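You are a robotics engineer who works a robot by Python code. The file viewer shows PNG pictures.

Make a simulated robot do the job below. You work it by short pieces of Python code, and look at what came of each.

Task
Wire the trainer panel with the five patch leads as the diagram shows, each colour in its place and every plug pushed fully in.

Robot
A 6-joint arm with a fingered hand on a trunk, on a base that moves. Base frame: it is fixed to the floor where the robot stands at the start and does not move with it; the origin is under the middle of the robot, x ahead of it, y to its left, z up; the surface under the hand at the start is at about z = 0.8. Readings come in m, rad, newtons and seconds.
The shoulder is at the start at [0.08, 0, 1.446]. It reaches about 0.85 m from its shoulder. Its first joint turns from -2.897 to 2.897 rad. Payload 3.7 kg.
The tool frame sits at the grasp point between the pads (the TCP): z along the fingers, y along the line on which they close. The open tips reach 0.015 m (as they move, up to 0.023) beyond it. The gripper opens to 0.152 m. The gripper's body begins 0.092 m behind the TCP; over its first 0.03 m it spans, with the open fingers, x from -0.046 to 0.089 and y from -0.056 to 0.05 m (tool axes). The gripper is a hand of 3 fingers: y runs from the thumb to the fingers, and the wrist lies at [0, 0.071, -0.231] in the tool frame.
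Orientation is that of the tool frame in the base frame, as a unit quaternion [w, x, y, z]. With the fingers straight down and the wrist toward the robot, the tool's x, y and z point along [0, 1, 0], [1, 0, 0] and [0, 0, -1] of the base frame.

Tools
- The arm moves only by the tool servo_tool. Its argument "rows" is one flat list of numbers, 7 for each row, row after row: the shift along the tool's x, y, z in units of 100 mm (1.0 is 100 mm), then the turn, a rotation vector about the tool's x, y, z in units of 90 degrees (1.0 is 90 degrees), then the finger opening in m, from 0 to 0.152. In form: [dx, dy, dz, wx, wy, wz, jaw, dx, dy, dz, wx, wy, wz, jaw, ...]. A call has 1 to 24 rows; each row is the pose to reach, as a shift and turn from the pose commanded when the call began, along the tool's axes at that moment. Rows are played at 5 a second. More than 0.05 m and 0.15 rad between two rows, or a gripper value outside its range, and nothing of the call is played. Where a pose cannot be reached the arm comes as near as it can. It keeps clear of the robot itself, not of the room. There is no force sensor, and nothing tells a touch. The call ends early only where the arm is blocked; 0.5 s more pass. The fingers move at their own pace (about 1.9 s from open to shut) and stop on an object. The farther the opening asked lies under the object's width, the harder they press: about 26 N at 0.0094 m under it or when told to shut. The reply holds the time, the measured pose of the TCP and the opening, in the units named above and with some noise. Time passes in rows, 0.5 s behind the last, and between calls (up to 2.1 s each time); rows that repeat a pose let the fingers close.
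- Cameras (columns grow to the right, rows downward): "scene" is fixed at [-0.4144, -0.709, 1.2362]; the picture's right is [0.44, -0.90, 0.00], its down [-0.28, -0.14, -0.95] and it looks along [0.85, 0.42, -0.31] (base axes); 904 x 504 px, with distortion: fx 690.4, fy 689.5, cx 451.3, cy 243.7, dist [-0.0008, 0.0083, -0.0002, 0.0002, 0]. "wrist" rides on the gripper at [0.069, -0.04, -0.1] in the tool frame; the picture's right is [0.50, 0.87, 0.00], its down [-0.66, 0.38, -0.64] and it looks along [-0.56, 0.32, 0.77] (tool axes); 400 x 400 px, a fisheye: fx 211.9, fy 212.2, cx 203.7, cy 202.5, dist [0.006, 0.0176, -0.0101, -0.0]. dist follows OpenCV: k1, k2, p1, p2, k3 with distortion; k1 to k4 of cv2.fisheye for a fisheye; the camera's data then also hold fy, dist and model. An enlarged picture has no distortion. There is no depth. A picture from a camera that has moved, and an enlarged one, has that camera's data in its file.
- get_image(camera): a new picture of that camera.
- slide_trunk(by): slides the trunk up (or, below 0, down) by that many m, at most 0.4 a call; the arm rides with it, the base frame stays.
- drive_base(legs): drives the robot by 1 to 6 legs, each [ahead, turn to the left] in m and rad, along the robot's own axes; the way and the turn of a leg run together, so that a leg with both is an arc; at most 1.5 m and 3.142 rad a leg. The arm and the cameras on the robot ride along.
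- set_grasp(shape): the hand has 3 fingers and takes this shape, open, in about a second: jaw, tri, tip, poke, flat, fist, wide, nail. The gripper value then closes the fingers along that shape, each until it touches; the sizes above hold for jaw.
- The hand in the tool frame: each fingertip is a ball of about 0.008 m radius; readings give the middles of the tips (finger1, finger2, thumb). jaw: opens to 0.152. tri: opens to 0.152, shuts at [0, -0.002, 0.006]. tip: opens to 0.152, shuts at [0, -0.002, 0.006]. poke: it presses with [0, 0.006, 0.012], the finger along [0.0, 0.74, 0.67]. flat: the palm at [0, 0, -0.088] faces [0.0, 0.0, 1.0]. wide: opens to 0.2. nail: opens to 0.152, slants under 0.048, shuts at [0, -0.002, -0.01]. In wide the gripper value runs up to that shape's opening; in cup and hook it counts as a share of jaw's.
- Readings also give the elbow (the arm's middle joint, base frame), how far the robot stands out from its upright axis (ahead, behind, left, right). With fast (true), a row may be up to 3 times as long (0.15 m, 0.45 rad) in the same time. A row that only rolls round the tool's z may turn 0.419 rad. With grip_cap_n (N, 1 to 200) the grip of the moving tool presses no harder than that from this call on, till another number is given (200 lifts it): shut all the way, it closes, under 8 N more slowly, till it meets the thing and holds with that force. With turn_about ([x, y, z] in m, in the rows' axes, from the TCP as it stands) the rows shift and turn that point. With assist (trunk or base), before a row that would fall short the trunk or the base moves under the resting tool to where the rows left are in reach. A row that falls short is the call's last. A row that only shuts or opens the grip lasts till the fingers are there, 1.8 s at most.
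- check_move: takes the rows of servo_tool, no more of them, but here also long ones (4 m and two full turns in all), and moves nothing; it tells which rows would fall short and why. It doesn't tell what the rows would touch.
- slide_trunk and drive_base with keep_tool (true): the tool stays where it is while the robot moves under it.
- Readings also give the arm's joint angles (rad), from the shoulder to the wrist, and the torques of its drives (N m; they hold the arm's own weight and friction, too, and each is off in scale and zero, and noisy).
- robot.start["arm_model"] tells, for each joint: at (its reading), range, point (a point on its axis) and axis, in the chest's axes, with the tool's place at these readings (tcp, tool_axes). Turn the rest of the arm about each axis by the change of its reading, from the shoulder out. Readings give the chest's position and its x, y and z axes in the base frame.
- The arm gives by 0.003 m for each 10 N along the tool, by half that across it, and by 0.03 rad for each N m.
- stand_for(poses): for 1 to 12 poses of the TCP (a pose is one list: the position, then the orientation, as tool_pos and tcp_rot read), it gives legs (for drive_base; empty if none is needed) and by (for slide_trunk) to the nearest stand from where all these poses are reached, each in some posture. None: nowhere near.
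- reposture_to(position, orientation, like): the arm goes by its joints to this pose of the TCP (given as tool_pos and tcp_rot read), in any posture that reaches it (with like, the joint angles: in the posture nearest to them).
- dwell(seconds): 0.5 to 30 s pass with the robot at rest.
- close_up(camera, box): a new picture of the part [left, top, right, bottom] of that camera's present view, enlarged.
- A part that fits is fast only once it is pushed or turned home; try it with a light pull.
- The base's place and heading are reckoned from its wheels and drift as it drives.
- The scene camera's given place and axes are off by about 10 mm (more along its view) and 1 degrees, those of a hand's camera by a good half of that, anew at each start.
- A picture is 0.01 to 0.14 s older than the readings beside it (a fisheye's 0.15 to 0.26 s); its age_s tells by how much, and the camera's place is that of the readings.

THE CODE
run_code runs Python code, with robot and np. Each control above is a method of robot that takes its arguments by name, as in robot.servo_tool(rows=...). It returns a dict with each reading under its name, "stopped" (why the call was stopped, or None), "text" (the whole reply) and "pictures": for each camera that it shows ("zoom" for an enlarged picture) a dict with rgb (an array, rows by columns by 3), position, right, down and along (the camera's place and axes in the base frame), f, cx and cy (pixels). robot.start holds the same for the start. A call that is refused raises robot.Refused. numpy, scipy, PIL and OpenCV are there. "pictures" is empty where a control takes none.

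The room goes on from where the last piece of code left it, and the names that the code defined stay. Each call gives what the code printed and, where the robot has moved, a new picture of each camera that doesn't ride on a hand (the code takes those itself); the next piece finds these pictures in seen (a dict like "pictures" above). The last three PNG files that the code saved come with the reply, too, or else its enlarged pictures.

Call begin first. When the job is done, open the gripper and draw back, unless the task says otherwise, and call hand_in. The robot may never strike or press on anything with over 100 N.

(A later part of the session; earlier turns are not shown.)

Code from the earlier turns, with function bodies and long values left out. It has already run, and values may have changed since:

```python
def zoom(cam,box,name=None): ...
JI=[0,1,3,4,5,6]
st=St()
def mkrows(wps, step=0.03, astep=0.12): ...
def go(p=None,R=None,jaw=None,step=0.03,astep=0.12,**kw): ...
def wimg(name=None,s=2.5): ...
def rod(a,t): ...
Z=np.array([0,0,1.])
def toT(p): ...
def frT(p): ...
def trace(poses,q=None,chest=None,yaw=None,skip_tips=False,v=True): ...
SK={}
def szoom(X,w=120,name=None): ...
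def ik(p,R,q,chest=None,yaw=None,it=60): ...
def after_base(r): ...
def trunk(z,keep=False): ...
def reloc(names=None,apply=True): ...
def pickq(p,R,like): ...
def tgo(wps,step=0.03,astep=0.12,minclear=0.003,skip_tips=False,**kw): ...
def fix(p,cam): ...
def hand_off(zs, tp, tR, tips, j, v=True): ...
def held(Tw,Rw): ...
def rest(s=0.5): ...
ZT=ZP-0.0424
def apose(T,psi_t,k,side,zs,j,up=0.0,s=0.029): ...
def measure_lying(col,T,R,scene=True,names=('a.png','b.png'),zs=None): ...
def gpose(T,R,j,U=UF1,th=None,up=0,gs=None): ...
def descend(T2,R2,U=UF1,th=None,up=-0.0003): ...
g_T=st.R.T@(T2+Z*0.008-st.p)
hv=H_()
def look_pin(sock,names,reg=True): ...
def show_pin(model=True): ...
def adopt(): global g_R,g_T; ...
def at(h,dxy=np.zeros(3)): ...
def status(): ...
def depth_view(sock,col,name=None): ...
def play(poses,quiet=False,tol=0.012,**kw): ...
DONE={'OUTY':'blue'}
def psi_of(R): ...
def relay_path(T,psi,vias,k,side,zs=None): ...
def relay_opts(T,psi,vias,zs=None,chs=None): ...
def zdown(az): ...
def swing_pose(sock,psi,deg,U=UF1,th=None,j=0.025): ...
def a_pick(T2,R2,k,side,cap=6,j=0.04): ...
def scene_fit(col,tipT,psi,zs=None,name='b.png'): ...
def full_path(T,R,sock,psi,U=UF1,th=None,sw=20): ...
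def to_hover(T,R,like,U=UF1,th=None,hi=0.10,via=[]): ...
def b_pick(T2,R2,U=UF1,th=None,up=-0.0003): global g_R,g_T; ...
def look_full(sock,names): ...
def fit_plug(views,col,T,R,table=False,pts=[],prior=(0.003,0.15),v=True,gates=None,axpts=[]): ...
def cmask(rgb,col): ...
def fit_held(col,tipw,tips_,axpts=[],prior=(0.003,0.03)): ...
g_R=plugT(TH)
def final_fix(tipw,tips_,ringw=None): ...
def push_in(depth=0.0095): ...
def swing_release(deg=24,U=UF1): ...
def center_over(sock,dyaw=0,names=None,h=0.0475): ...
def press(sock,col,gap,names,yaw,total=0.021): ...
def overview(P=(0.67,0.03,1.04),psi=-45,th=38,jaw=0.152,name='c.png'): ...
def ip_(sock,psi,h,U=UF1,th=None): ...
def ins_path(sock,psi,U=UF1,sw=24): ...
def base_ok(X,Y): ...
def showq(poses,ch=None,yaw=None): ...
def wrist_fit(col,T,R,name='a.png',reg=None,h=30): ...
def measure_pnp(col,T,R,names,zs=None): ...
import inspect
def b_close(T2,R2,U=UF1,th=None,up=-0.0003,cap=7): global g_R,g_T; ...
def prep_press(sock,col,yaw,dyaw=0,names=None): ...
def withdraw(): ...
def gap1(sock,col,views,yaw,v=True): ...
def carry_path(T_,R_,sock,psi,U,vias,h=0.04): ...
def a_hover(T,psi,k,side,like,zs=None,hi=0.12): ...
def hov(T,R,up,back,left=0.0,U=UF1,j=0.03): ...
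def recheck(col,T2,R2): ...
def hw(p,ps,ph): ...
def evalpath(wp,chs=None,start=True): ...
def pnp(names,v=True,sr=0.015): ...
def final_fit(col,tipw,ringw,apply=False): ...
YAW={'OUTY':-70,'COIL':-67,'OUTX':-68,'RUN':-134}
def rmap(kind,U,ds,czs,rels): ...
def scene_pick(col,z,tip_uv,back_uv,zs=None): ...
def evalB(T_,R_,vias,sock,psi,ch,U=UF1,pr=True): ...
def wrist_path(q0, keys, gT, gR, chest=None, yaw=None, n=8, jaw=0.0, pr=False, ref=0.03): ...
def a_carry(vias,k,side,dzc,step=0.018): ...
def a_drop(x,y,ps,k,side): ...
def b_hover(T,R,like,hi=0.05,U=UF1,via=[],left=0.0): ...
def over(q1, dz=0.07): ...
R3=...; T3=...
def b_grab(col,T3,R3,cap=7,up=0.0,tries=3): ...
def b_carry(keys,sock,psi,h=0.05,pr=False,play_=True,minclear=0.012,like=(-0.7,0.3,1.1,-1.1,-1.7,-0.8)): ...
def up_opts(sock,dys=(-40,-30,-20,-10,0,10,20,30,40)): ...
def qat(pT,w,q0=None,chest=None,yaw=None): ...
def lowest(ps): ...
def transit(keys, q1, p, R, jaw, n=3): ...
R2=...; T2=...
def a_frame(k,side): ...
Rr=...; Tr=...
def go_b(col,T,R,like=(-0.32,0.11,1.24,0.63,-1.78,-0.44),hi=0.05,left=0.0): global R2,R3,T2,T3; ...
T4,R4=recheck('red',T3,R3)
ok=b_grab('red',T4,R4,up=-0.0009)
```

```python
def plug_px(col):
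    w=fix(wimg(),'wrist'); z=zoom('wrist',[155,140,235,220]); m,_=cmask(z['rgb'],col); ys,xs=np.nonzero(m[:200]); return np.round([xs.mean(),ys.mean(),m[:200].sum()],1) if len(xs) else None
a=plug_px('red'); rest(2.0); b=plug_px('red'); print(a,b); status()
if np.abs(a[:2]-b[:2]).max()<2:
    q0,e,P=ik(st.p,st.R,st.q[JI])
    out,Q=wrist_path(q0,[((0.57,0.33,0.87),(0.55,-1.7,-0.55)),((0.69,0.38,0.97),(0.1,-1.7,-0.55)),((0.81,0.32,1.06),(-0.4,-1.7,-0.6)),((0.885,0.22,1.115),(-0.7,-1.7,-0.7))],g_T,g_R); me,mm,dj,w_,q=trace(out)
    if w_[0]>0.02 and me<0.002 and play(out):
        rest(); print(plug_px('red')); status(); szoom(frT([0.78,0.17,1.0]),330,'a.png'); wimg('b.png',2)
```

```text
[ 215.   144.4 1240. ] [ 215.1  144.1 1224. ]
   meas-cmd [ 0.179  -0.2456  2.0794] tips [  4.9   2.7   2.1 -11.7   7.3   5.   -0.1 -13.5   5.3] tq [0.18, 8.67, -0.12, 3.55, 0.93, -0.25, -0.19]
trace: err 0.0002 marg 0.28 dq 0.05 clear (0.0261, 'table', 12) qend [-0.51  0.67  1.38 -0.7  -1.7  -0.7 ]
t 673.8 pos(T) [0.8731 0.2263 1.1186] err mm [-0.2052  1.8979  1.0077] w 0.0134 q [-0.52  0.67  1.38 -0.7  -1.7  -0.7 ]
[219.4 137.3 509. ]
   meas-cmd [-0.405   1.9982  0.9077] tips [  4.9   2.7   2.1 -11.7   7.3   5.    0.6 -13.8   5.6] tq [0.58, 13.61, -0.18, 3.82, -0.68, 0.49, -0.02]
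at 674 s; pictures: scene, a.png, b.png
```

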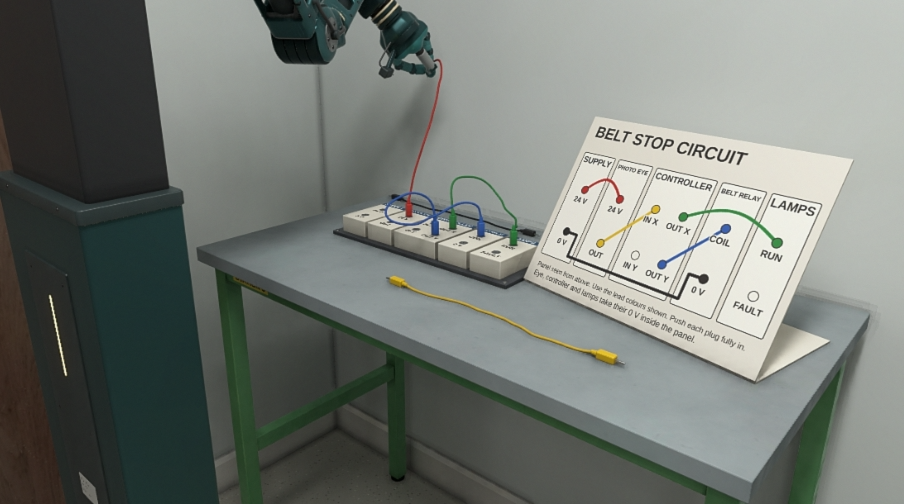

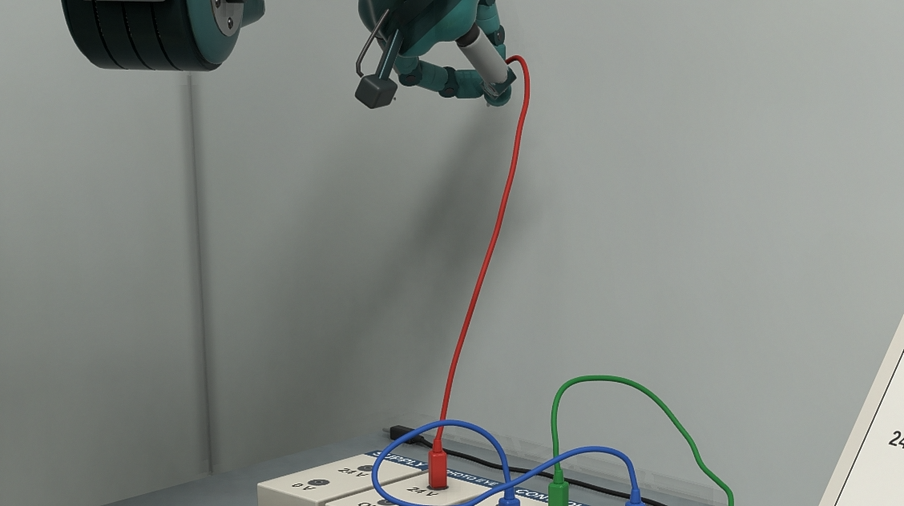

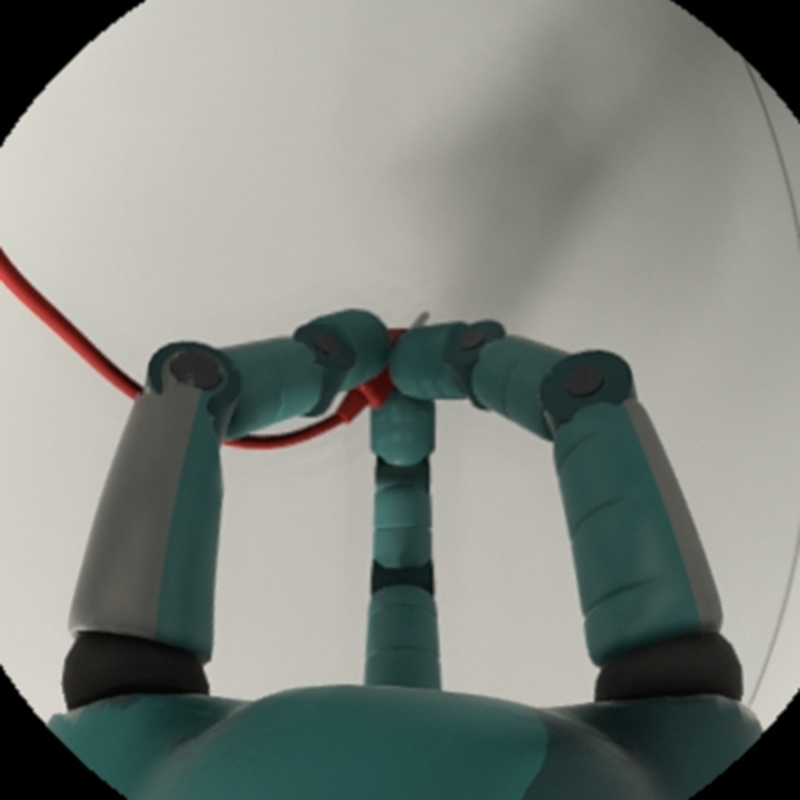

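```python
ok=b_carry([((0.875,0.24,1.01),0.3),((0.81,0.25,0.95),0.7)],'S24',168,h=0.04,pr=True,like=(-0.83,0.4,1.1,-1.15,-1.7,-0.8))
rest(); status(); szoom(frT([0.78,0.17,0.93]),250,'a.png'); wimg('b.png',2)
```

```text
[0.88 0.23 1.05] err 0.001 [-0.56  0.91  0.77 -0.78 -1.69 -0.72] a [ 0.04  0.42 -0.91] n [-0.85  0.49  0.19] (0.0485, 'wall', 7)
   [0.87 0.24 1.01] err 0.023 [-0.6   0.86  0.76 -0.83 -1.68 -0.73] a [-0.    0.35 -0.94] n [-0.87  0.47  0.17] (0.0691, 'wall', 7)
   [0.86 0.24 1.  ] err 0.021 [-0.63  0.83  0.74 -0.88 -1.68 -0.75] a [-0.03  0.29 -0.96] n [-0.88  0.44  0.16] (0.0839, 'wall', 7)
   [0.82 0.25 0.96] err 0.020 [-0.71  0.76  0.71 -0.99 -1.66 -0.77] a [-0.08  0.12 -0.99] n [-0.93  0.35  0.12] (0.1144, 'panel', 0)
   [0.81 0.25 0.95] err 0.020 [-0.73  0.75  0.7  -1.01 -1.66 -0.78] a [-0.09  0.09 -0.99] n [-0.94  0.33  0.11] (0.1067, 'panel', 0)
   [0.77 0.23 0.93] err 0.000 [-0.77  0.62  0.79 -1.08 -1.65 -0.8 ] a [-0.09  0.   -1.  ] n [-0.96  0.28  0.08] (0.074, 'panel', 0)
   [0.72 0.2  0.91] err 0.000 [-0.82  0.35  1.12 -1.14 -1.64 -0.81] a [-0. -0. -1.] n [-0.98  0.21  0.  ] (0.0537, 'panel', 0)
trace: err 0.0002 marg 0.31 dq 0.26 clear (0.0483, 'wall', 6) qend [-0.82  0.35  1.12 -1.14 -1.64 -0.81]
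rows 25
t 680.4 pos(T) [0.7114 0.2064 0.9153] err mm [ 0.5883 -0.8882  1.0631] w 0.0134 q [-0.82  0.35  1.12 -1.15 -1.64 -0.82]
   meas-cmd [ 0.4881 -0.988   0.9631] tips [  4.9   2.7   2.1 -11.7   7.3   5.   -0.1 -14.2   4.6] tq [-0.19, 10.09, -0.14, 3.75, -1.24, -0.01, -0.06]
at 681 s; pictures: scene, a.png, b.png
```

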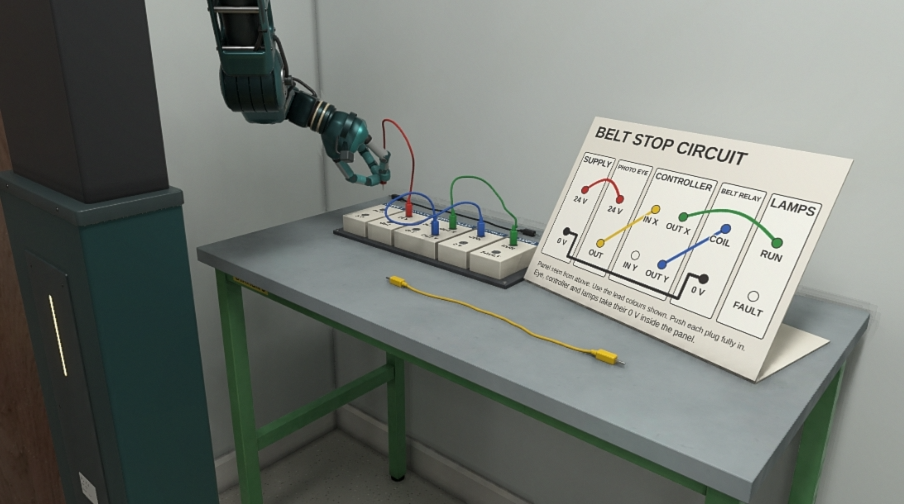

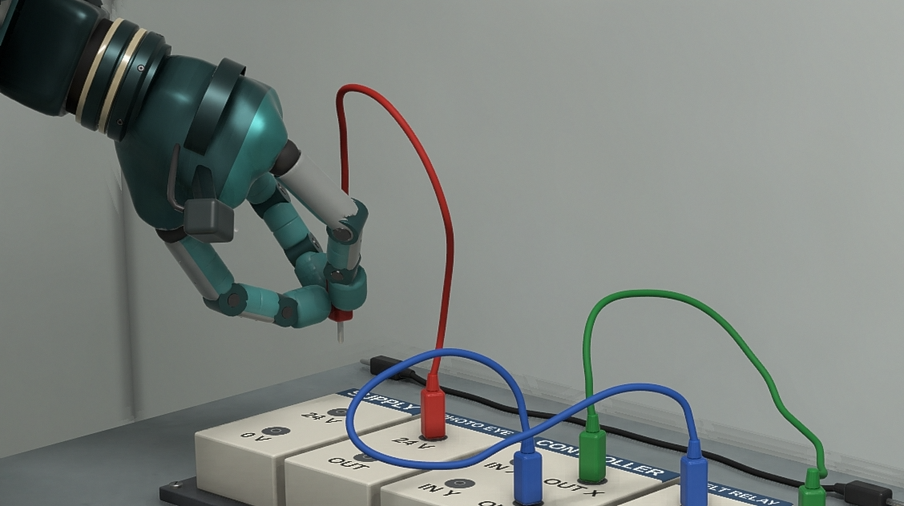

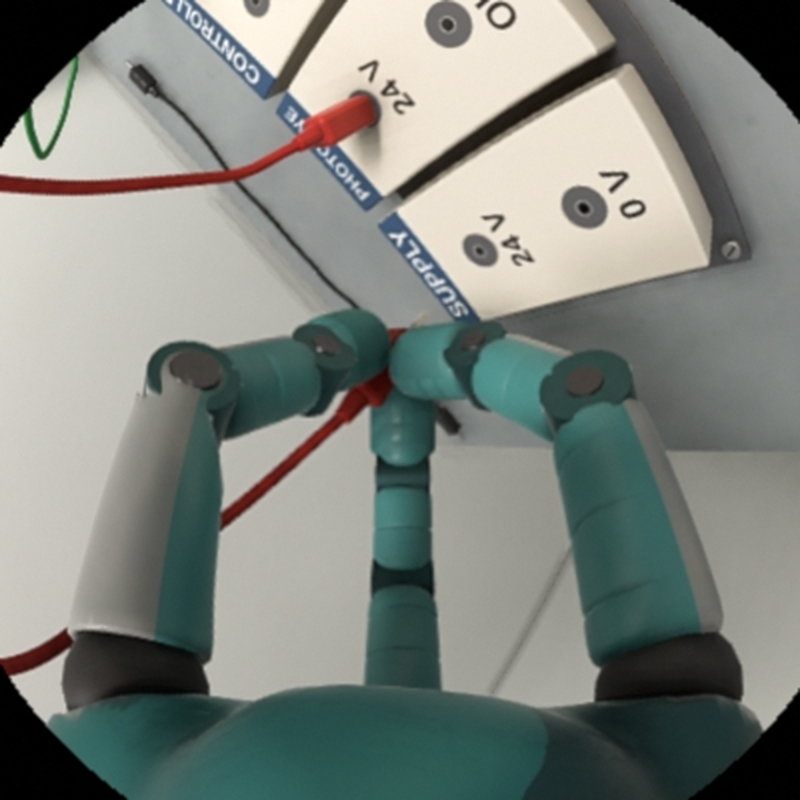

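```python
tgo([held(SK['S24']+Z*0.014,hv.Rv)],step=0.008); rest(); status()
NM=['S24','POUT','INX','INY','S0']; look_full('S24',NM); show_pin(True)
```

```text
trace: err 0.0002 marg 0.38 dq 0.04 clear (0.0277, 'panel', 0) qend [-0.82  0.38  0.97 -1.14 -1.59 -0.7 ]
t 682.2 pos(T) [0.7107 0.2082 0.889 ] err mm [0.3913 1.0122 0.7631] w 0.0136 q [-0.83  0.38  0.97 -1.14 -1.59 -0.7 ]
   meas-cmd [0.191  0.8125 0.8631] tips [  4.9   2.7   2.1 -11.7   7.3   5.   -0.1 -14.2   4.6] tq [0.68, 10.56, -0.09, 3.66, -1.23, -0.15, -0.1]
pnp ['S24', 'S0'] rot(T) deg [-0.0019 -0.0328  0.0937] cam shift [-1.4598 -0.2345  0.1497] rms mrad 0.16 tcp true-cmd (T) [-1.0947  0.5439  0.767 ]
at 683 s; pictures: scene, a.png, b.png
```

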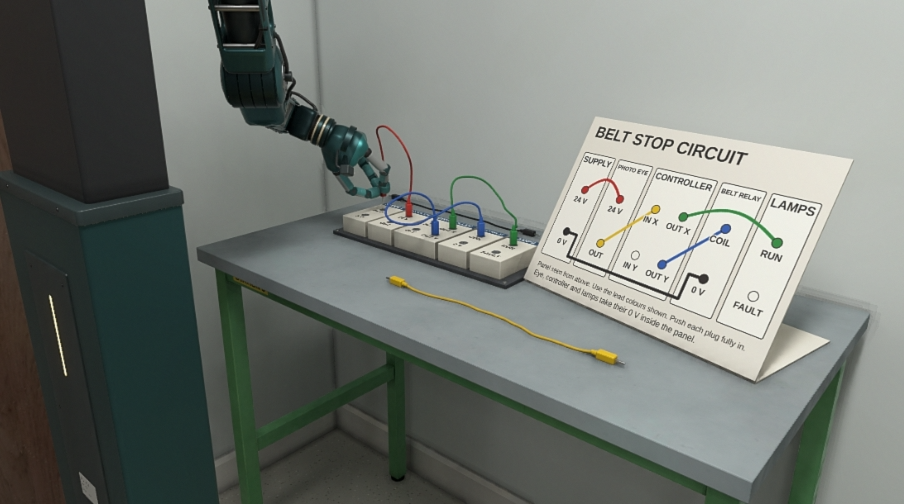

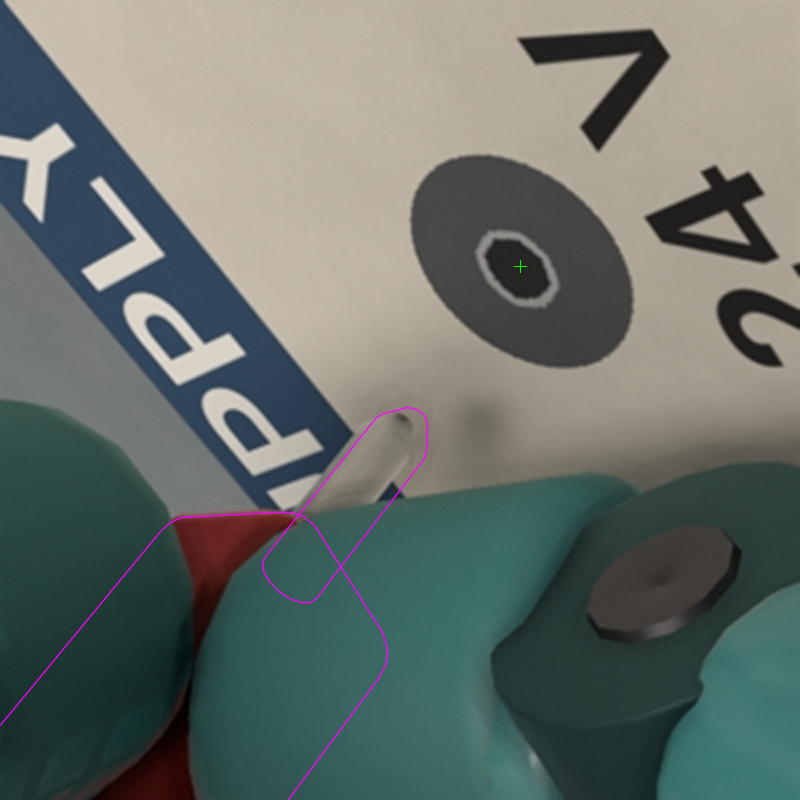

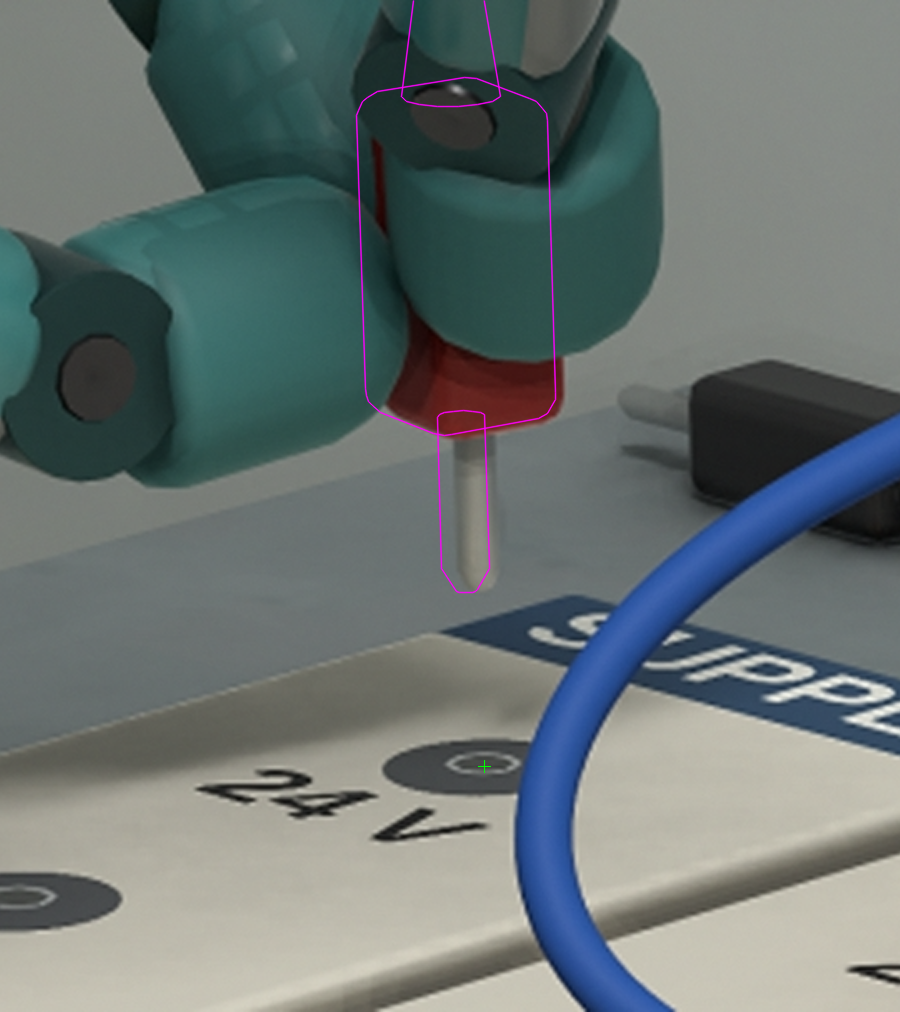

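```python
if fit_held('red',(402,420),(478,590)):
    adopt(); play(mkrows([at(0.006),at(0.002)],0.002,0.02)); look_pin('S24',NM); show_pin()
```

```text
tip-socket (T) mm [ 0.2429  0.3737 14.5115] miss [0.06 0.06]
fit n [53, 25, 104, 34] rms mm 0.12 tip(T) [0.7228 0.2051 0.8564] psi_t 74.5 a(T) [ 0.0022  0.008  -1.    ]
fit tip-socket (T) [ 0.364   0.5385 14.4567] axis(T) [ 0.0022  0.008  -1.    ] turn in hand deg [ 1.3273 -0.1099 -0.6687]
anchor shift(T) mm [-1.0947  0.5439  0.767 ] deg [-0.2343 -0.0288  0.1897]
t 685.4 pos(T) [0.7113 0.2088 0.8766] err mm [2.3574 0.7857 0.0446] w 0.0135 q [-0.82  0.41  0.87 -1.14 -1.56 -0.65]
pnp ['S0'] rot(T) deg [0.0012 0.0051 0.003 ] cam shift [-0.3295  0.1692 -0.1531] rms mrad 0.00 tcp true-cmd (T) [ 1.0979  0.277  -0.0478]
at 686 s; pictures: scene, c.png, a.png, b.png
```

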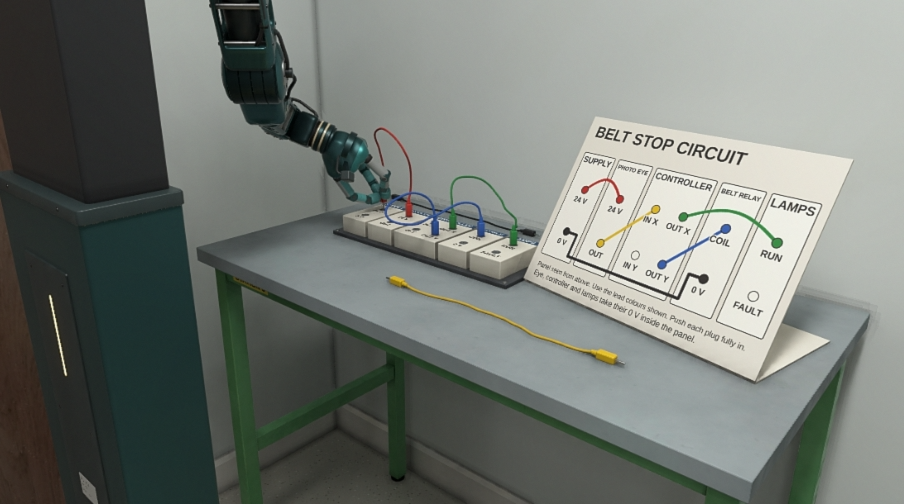

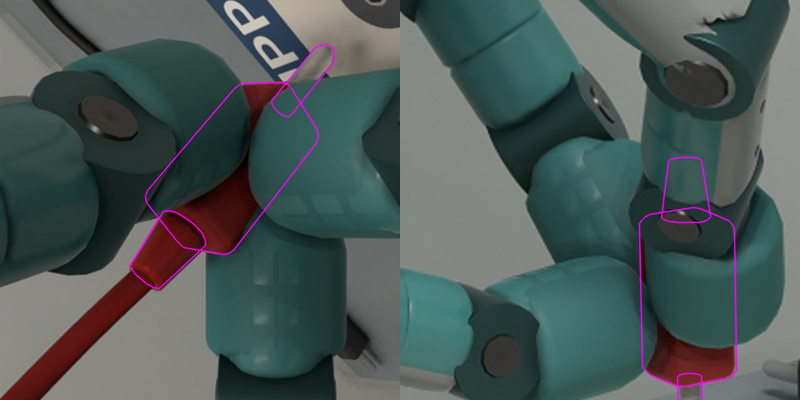

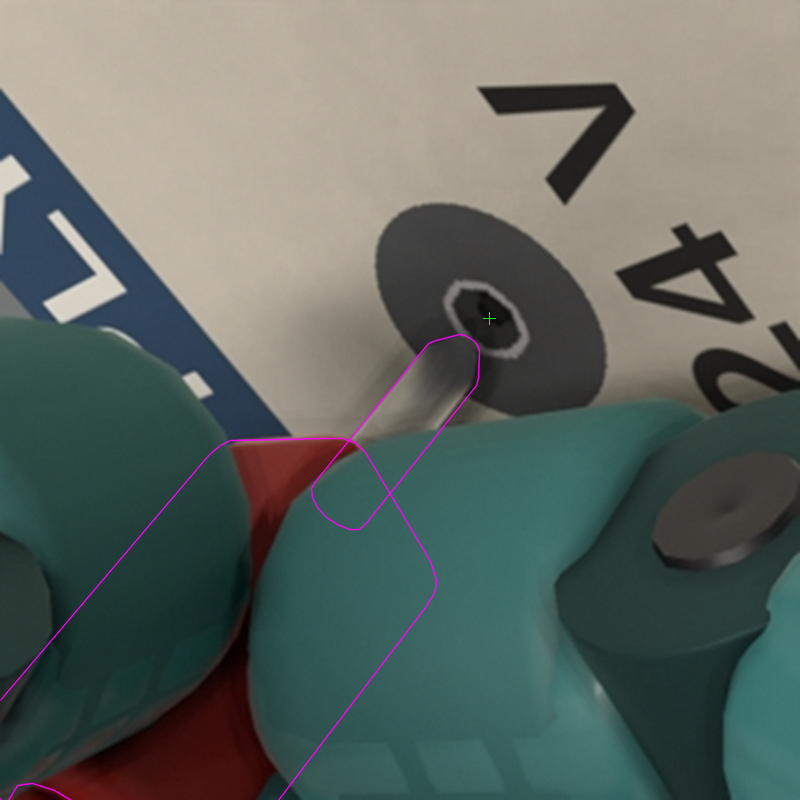

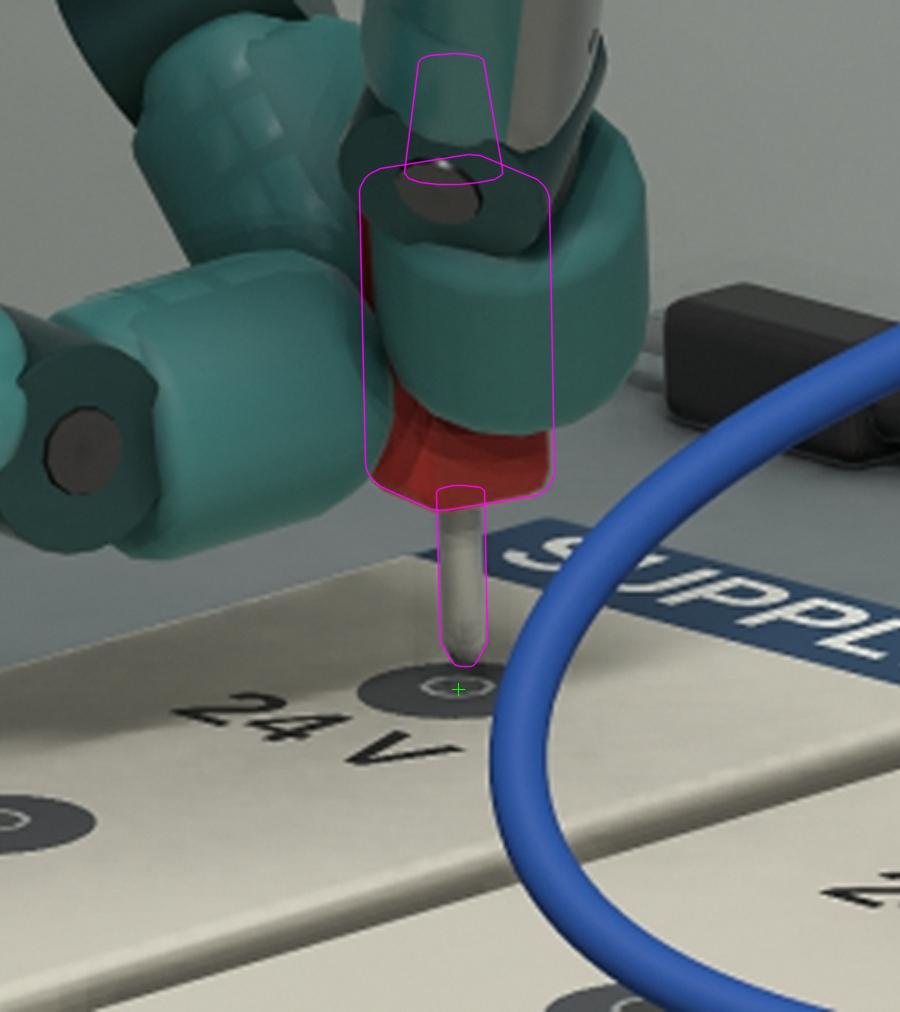

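```python
final_fix((467,346),(463,664),(486,319)); push_in(); res=up_opts('S24',(-10,0,10,20,30))
```

```text
tip-socket (T) mm [1.0971 0.5381 1.7738] miss [0.03 0.03] cmd error [ 1.0971  0.5381 -0.2262]
   meas-cmd [0.4563 0.0887 0.7446] tips [  4.9   2.7   2.1 -11.7   7.3   5.    0.3 -14.2   6.7] tq [0.36, 9.39, 0.32, 3.01, -0.26, 0.01, -0.17]
-10 (0.0345, 'panel', 2) []
0 (0.0345, 'panel', 2) [(-0.1, array([-0.57,  0.86,  0.25, -0.69, -1.37, -1.09]))]
10 (0.0345, 'panel', 2) [(0.25, array([-0.57,  0.7 ,  0.6 , -0.71, -1.41, -1.33]))]
20 (0.0345, 'panel', 2) [(0.4, array([-0.57,  0.62,  0.75, -0.71, -1.36, -1.51]))]
30 (0.0345, 'panel', 2) [(0.44, array([-0.56,  0.56,  0.87, -0.7 , -1.28, -1.69]))]
at 690 s; pictures: scene, a.png
```

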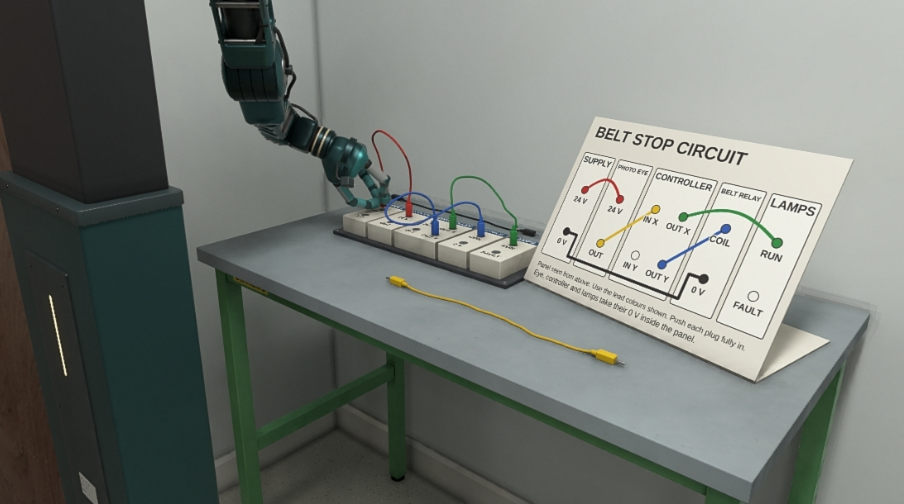

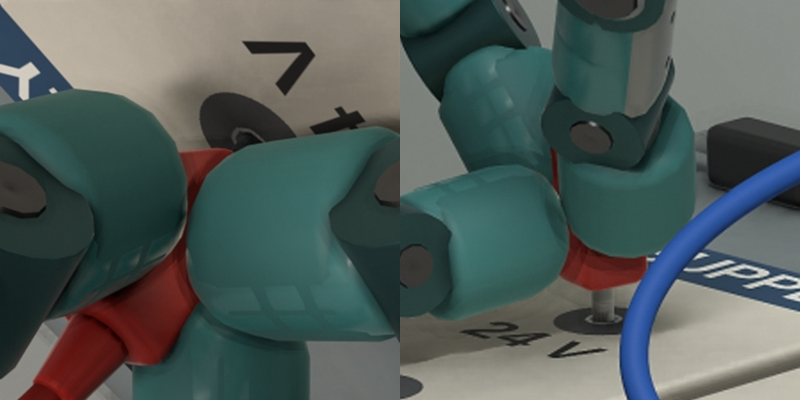

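```python
if swing_release(24):
    gap,nm=prep_press('S24','red',168,dyaw=20)
```

```text
trace: err 0.0000 marg 0.44 dq 0.06 clear (0.0057, 'panel', 0) qend [-0.67  0.54  0.84 -0.84 -1.56 -1.05]
t 692.1 pos(T) [0.7114 0.2067 0.8696] err mm [ 0.4842 -0.5641 -1.1377] w 0.014 q [-0.67  0.53  0.86 -0.84 -1.56 -1.06]
trace: err 0.0001 marg 0.44 dq 0.06 clear (0.0102, 'panel', 0) qend [-0.57  0.58  0.9  -0.7  -1.45 -1.59]
t 696.9 pos(T) [0.7229 0.2025 0.8903] err mm [-0.1727 -2.1317  0.9046] w 0.0307 q [-0.57  0.58  0.92 -0.7  -1.45 -1.59]
pnp ['S0', 'POUT'] rot(T) deg [-0.0047 -0.0008  0.045 ] cam shift [-0.1267 -0.099  -1.1239] rms mrad 0.06 tcp true-cmd (T) [-0.2495 -1.0323 -0.2092]
anchor shift(T) mm [-0.2495 -1.0323 -0.2092] deg [-0.1056 -0.1912 -0.0866]
   gap mm 6.54 off [0.0591 0.0584] axis [-0.025   0.0223 -0.9994]
at 700 s; pictures: scene, a.png, b.png
```

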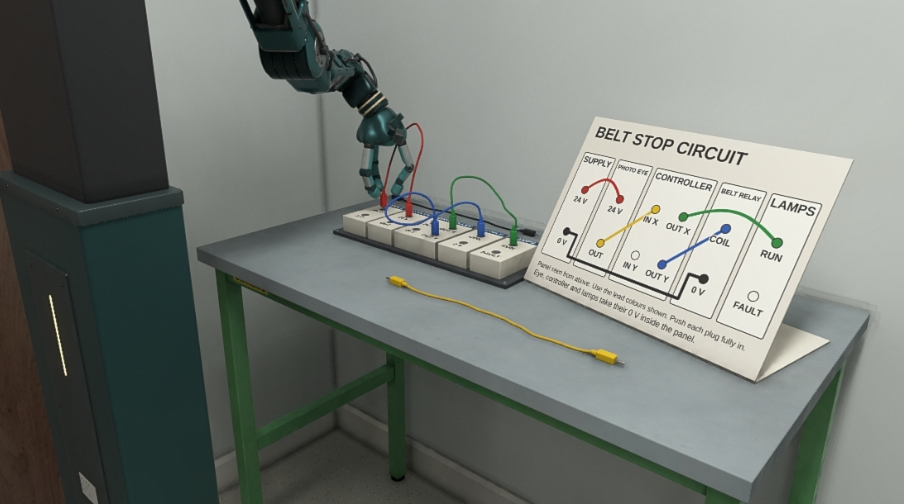

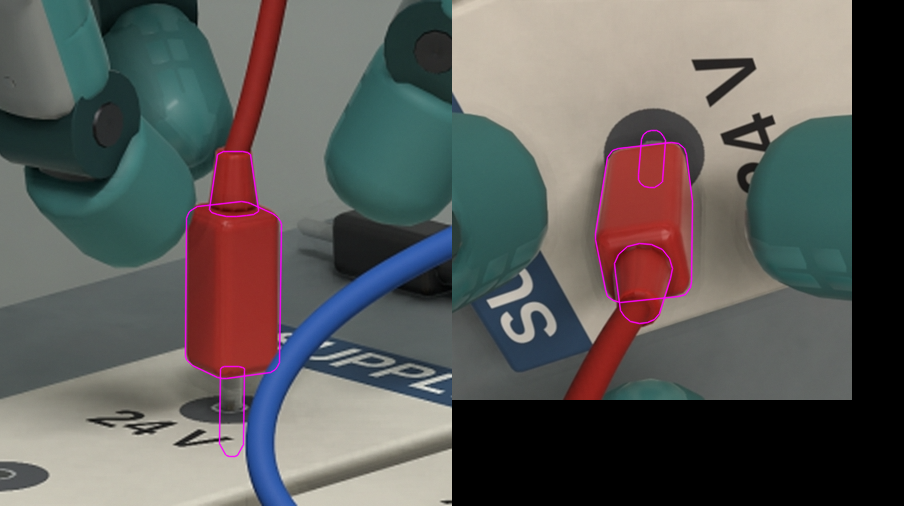

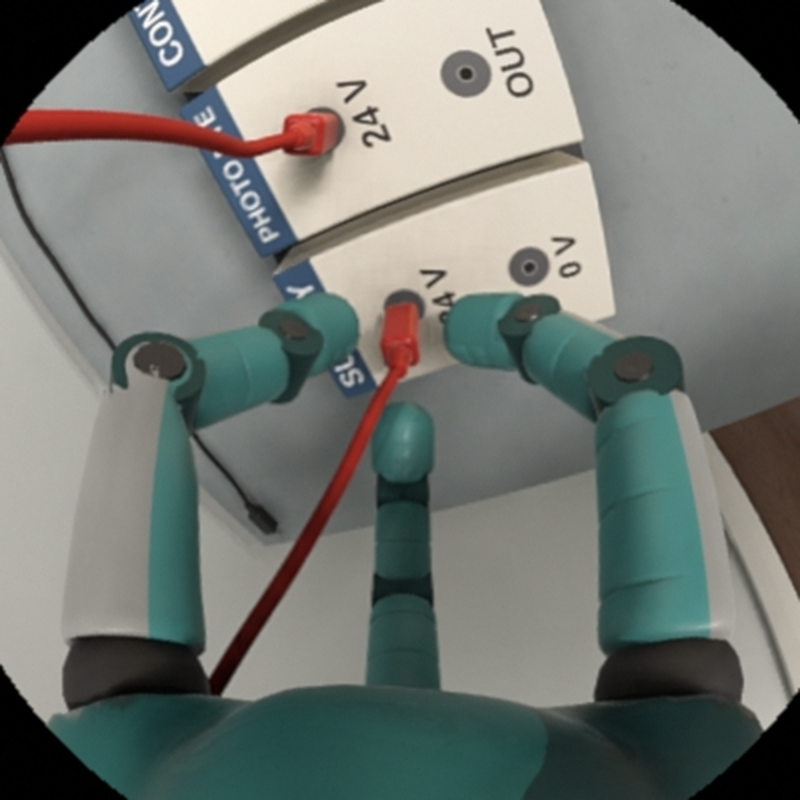

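```python
T,R=press('S24','red',gap,nm,168); YAW['S24']=168; gap1('S24','red',[szoom(SK['S24']+Z*0.02,70)],168)
```

```text
tips [ 7.3  4.3  7.3 -7.7  3.9  6.9  0.  -8.5  6.7]
  cmd 11.5 moved 7.3 dtq [ 0.7 -2.3 -1.2  0.4  0.6  0.2] side [-0.0503  0.6788]
  cmd 16.5 moved 7.6 dtq [-0.8 -5.3 -2.6  1.6  0.9  0.3] side [-0.2168  0.5296]
  cmd 21.5 moved 7.8 dtq [ 0.3 -8.8 -3.8  2.3  1.2  0.4] side [-0.2168  0.5296]
pnp ['S0', 'POUT'] rot(T) deg [0.0162 0.0102 0.0665] cam shift [-0.6244  0.5811 -0.5928] rms mrad 0.08 tcp true-cmd (T) [-0.0446  0.9406 -0.4395]
   gap mm 0.47 off [0.1195 0.1382] axis [ 0.006   0.015  -0.9999]
S24 red gap 0.47 yaw 163 off [ 0.0178 -0.0487] n [61] rms 0.13
at 712 s; pictures: scene, a.png
```

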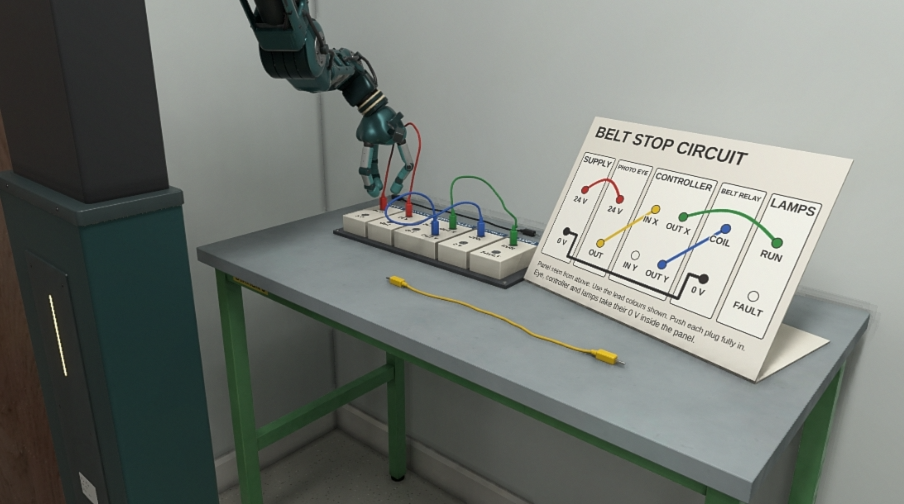

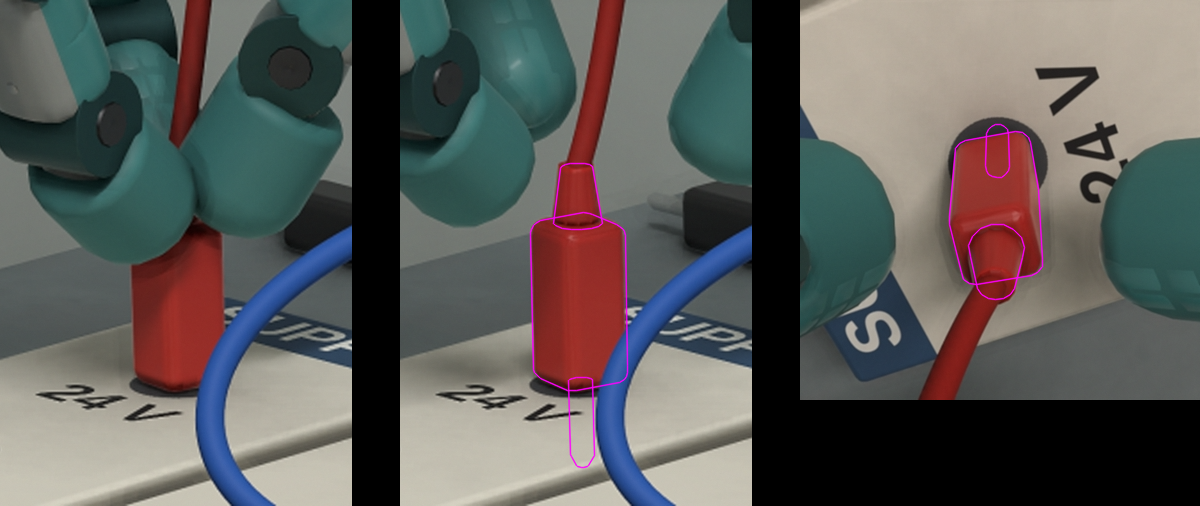

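```python
DONE['S24']='red'
if tgo([(st.p+Z*0.025,st.R,0.04),(st.p+Z*0.06+frT([-0.07,0,0]),st.R,0.04),(st.p+Z*0.09+frT([-0.12,-0.01,0]),rod(Z,0.3)@st.R,0.04)],step=0.012):
    rest(); wimg('a.png',2); szoom(frT([0.72,0.1,0.92]),260,'c.png')
    Ty,Ry=scene_fit('yellow',(0.527,-0.004),95)
```

```text
trace: err 0.0002 marg 0.20 dq 0.08 clear (0.0431, 'panel', 0) qend [-0.72  0.21  1.87 -0.7  -1.81 -2.08]
t 716.0 pos(T) [0.6025 0.1939 0.9821] err mm [-0.1881 -0.6691  0.3672] w 0.0397 q [-0.71  0.21  1.87 -0.69 -1.8  -2.09]
fit n [127] rms mm 0.31 tip(T) [ 0.5303 -0.0044  0.8055] psi_t 88.7 a(T) [0.0222 0.9998 0.    ]
at 717 s; pictures: scene, a.png, c.png, b.png
```

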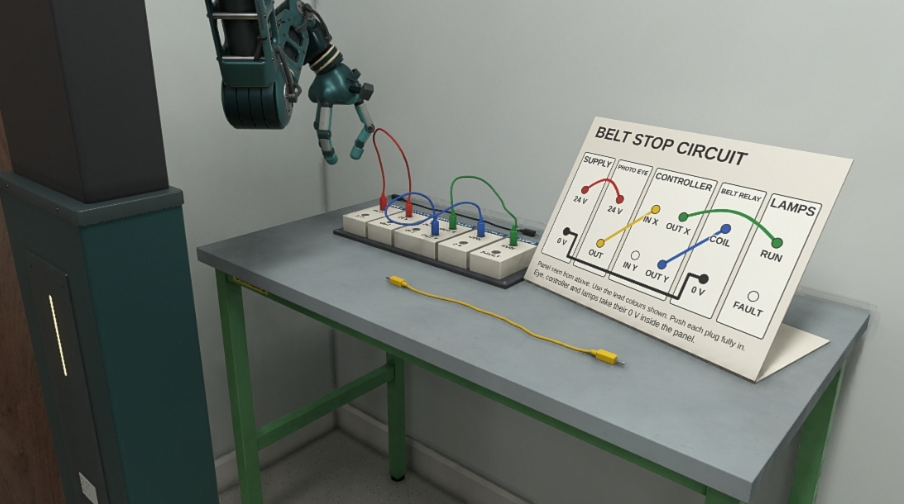

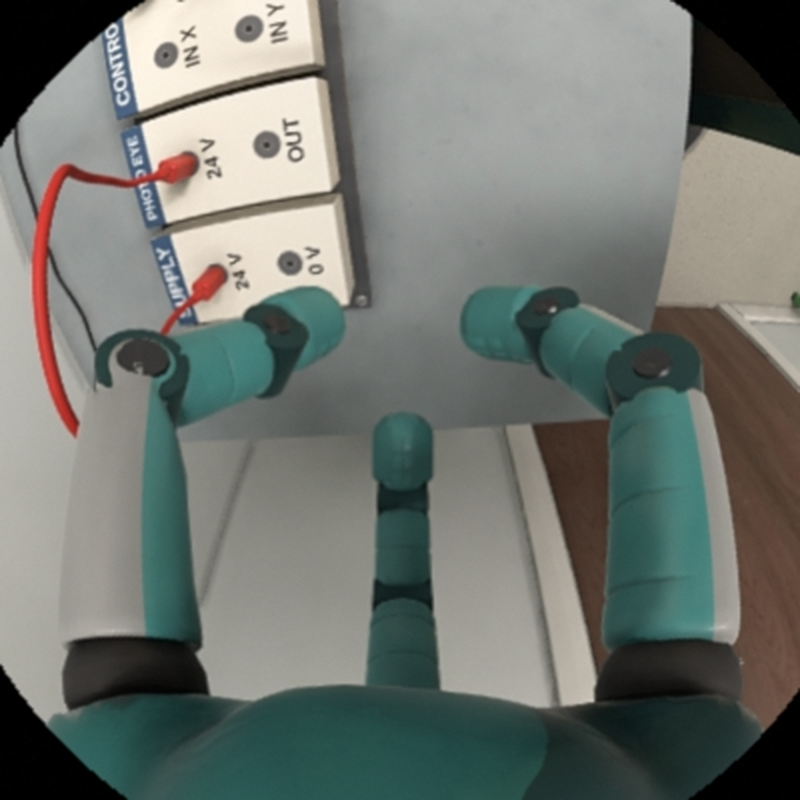

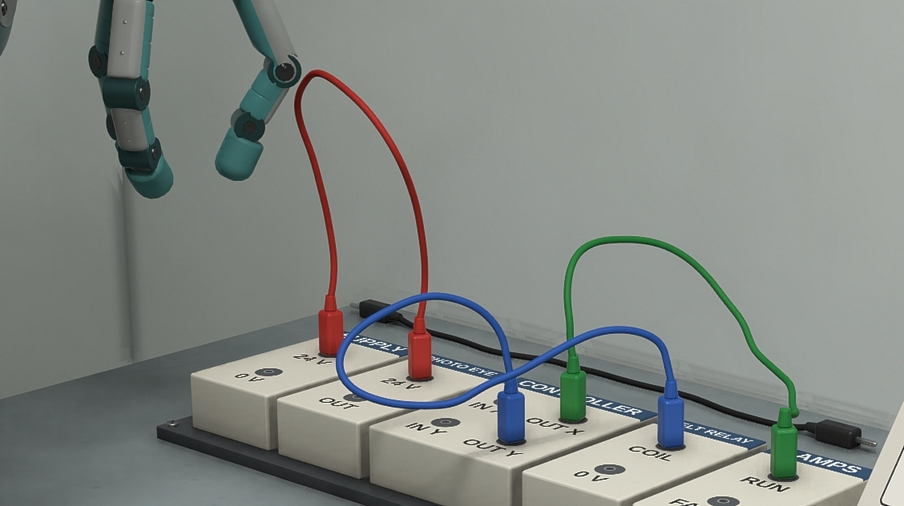

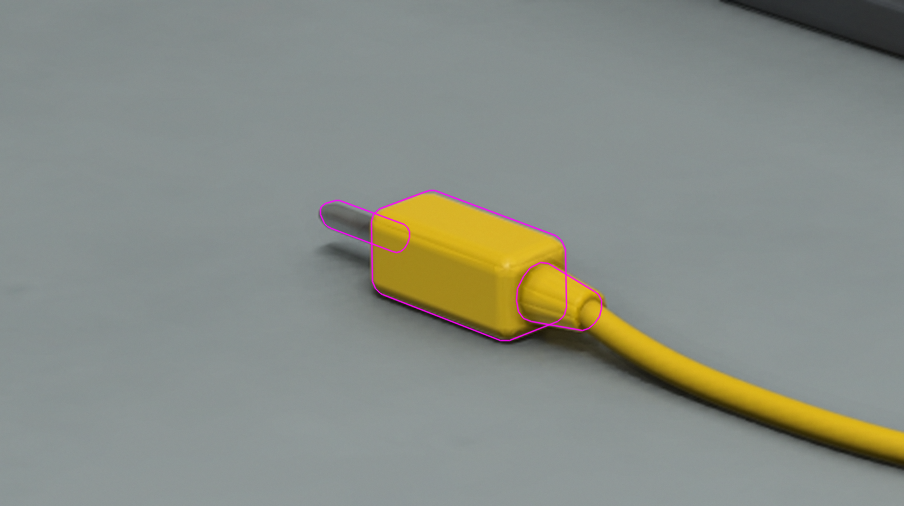

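```python
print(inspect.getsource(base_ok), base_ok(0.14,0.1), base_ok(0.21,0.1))
trunk(1.475)
after_base(robot.drive_base(legs=[[-0.2,0.0],[0.0,0.58],[0.17,0.0],[0.0,-0.58]]))
rest(); wimg('a.png',2); reloc(['INX','INY','POUT','S0','B0'],apply=False)
```

```text
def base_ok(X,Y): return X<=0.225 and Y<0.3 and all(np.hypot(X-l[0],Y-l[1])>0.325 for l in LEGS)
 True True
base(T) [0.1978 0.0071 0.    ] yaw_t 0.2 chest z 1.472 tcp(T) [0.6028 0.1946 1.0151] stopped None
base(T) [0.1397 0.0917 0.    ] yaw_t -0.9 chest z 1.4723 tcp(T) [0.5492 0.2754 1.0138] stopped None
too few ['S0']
at 724 s; pictures: scene, a.png
```

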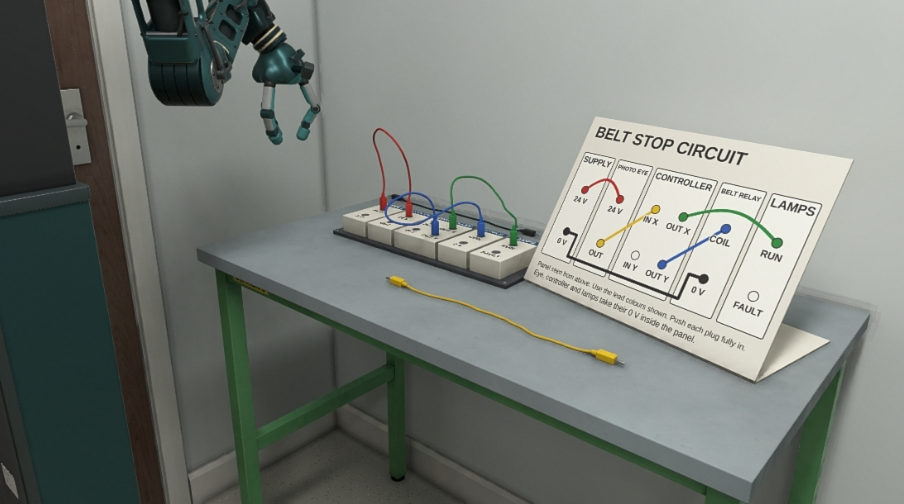

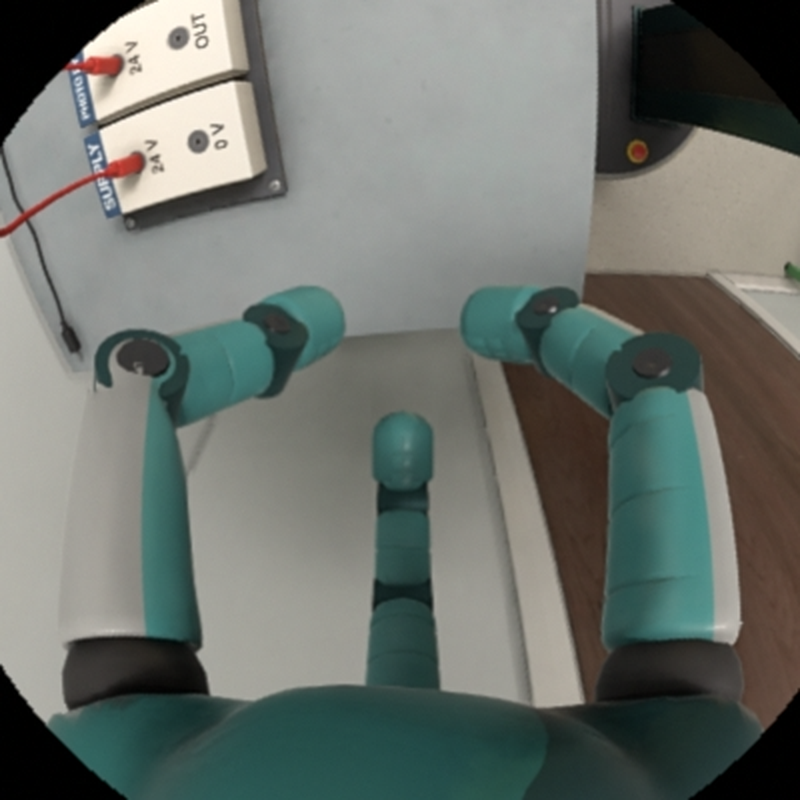

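```python
relay_opts(Ty,psi_of(Ry),[(0.47,0.02,90,0.03),(0.47,0.15,88,0.03),(0.535,0.315,82,0.02),(0.535,0.315,82,0.0)])
k,side=0,1
p,Rh,j=apose(Ty,psi_of(Ry),k,side,ZT,0.045,0.02); print(pickq(p,Rh,st.q[JI]),st.q[JI])
if tgo([(frT([0.56,0.10,1.01]),Rh,0.06)],step=0.02):
    rest(); wimg('a.png',2); reloc(['INX','INY','POUT','S0','B0','FAULT'],apply=False); r_=pnp(['INX','INY','POUT','S0','B0','FAULT'])
```

```text
[0.14 0.09 1.47] 0 1 (0.033, 'table', 2) (0.39, array([ 0.21, -0.04,  1.65, -0.55, -1.17, -2.19]), array([-0.75,  0.35,  0.89, -0.65, -1.53, -1.1 ]))
[0.14 0.09 1.47] 1 1 (0.033, 'table', 2) (0.39, array([ 0.58,  0.1 ,  1.48,  0.7 , -1.62,  1.54]), array([-0.49,  0.06,  1.31,  0.41, -0.76,  2.5 ]))
[ 0.2118 -0.0165  1.4737 -0.5929 -1.0345 -2.0988] [-0.712  0.215  1.876 -0.695 -1.813 -2.096]
trace: err 0.0000 marg 0.18 dq 0.06 clear (0.1602, 'panel', 6) qend [-0.24  0.1   2.01 -0.69 -1.82 -2.12]
t 726.5 pos(T) [0.5576 0.101  1.012 ] err mm [-2.0414  1.5491  2.    ] w 0.0601 q [-0.25  0.1   2.02 -0.7  -1.83 -2.12]
reloc ['INX', 'INY', 'S0'] yaw 0.65 shift mm [2.3274 5.0645 0.    ] scale 1.0017 res 0.13426809565764142
pnp ['INX', 'INY', 'S0', 'B0', 'FAULT'] rot(T) deg [-0.2244 -0.1503  0.473 ] cam shift [0.2262 5.0304 0.617 ] rms mrad 0.09 tcp true-cmd (T) [-1.2109  5.5392  1.7099]
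at 727 s; pictures: scene, a.png
```

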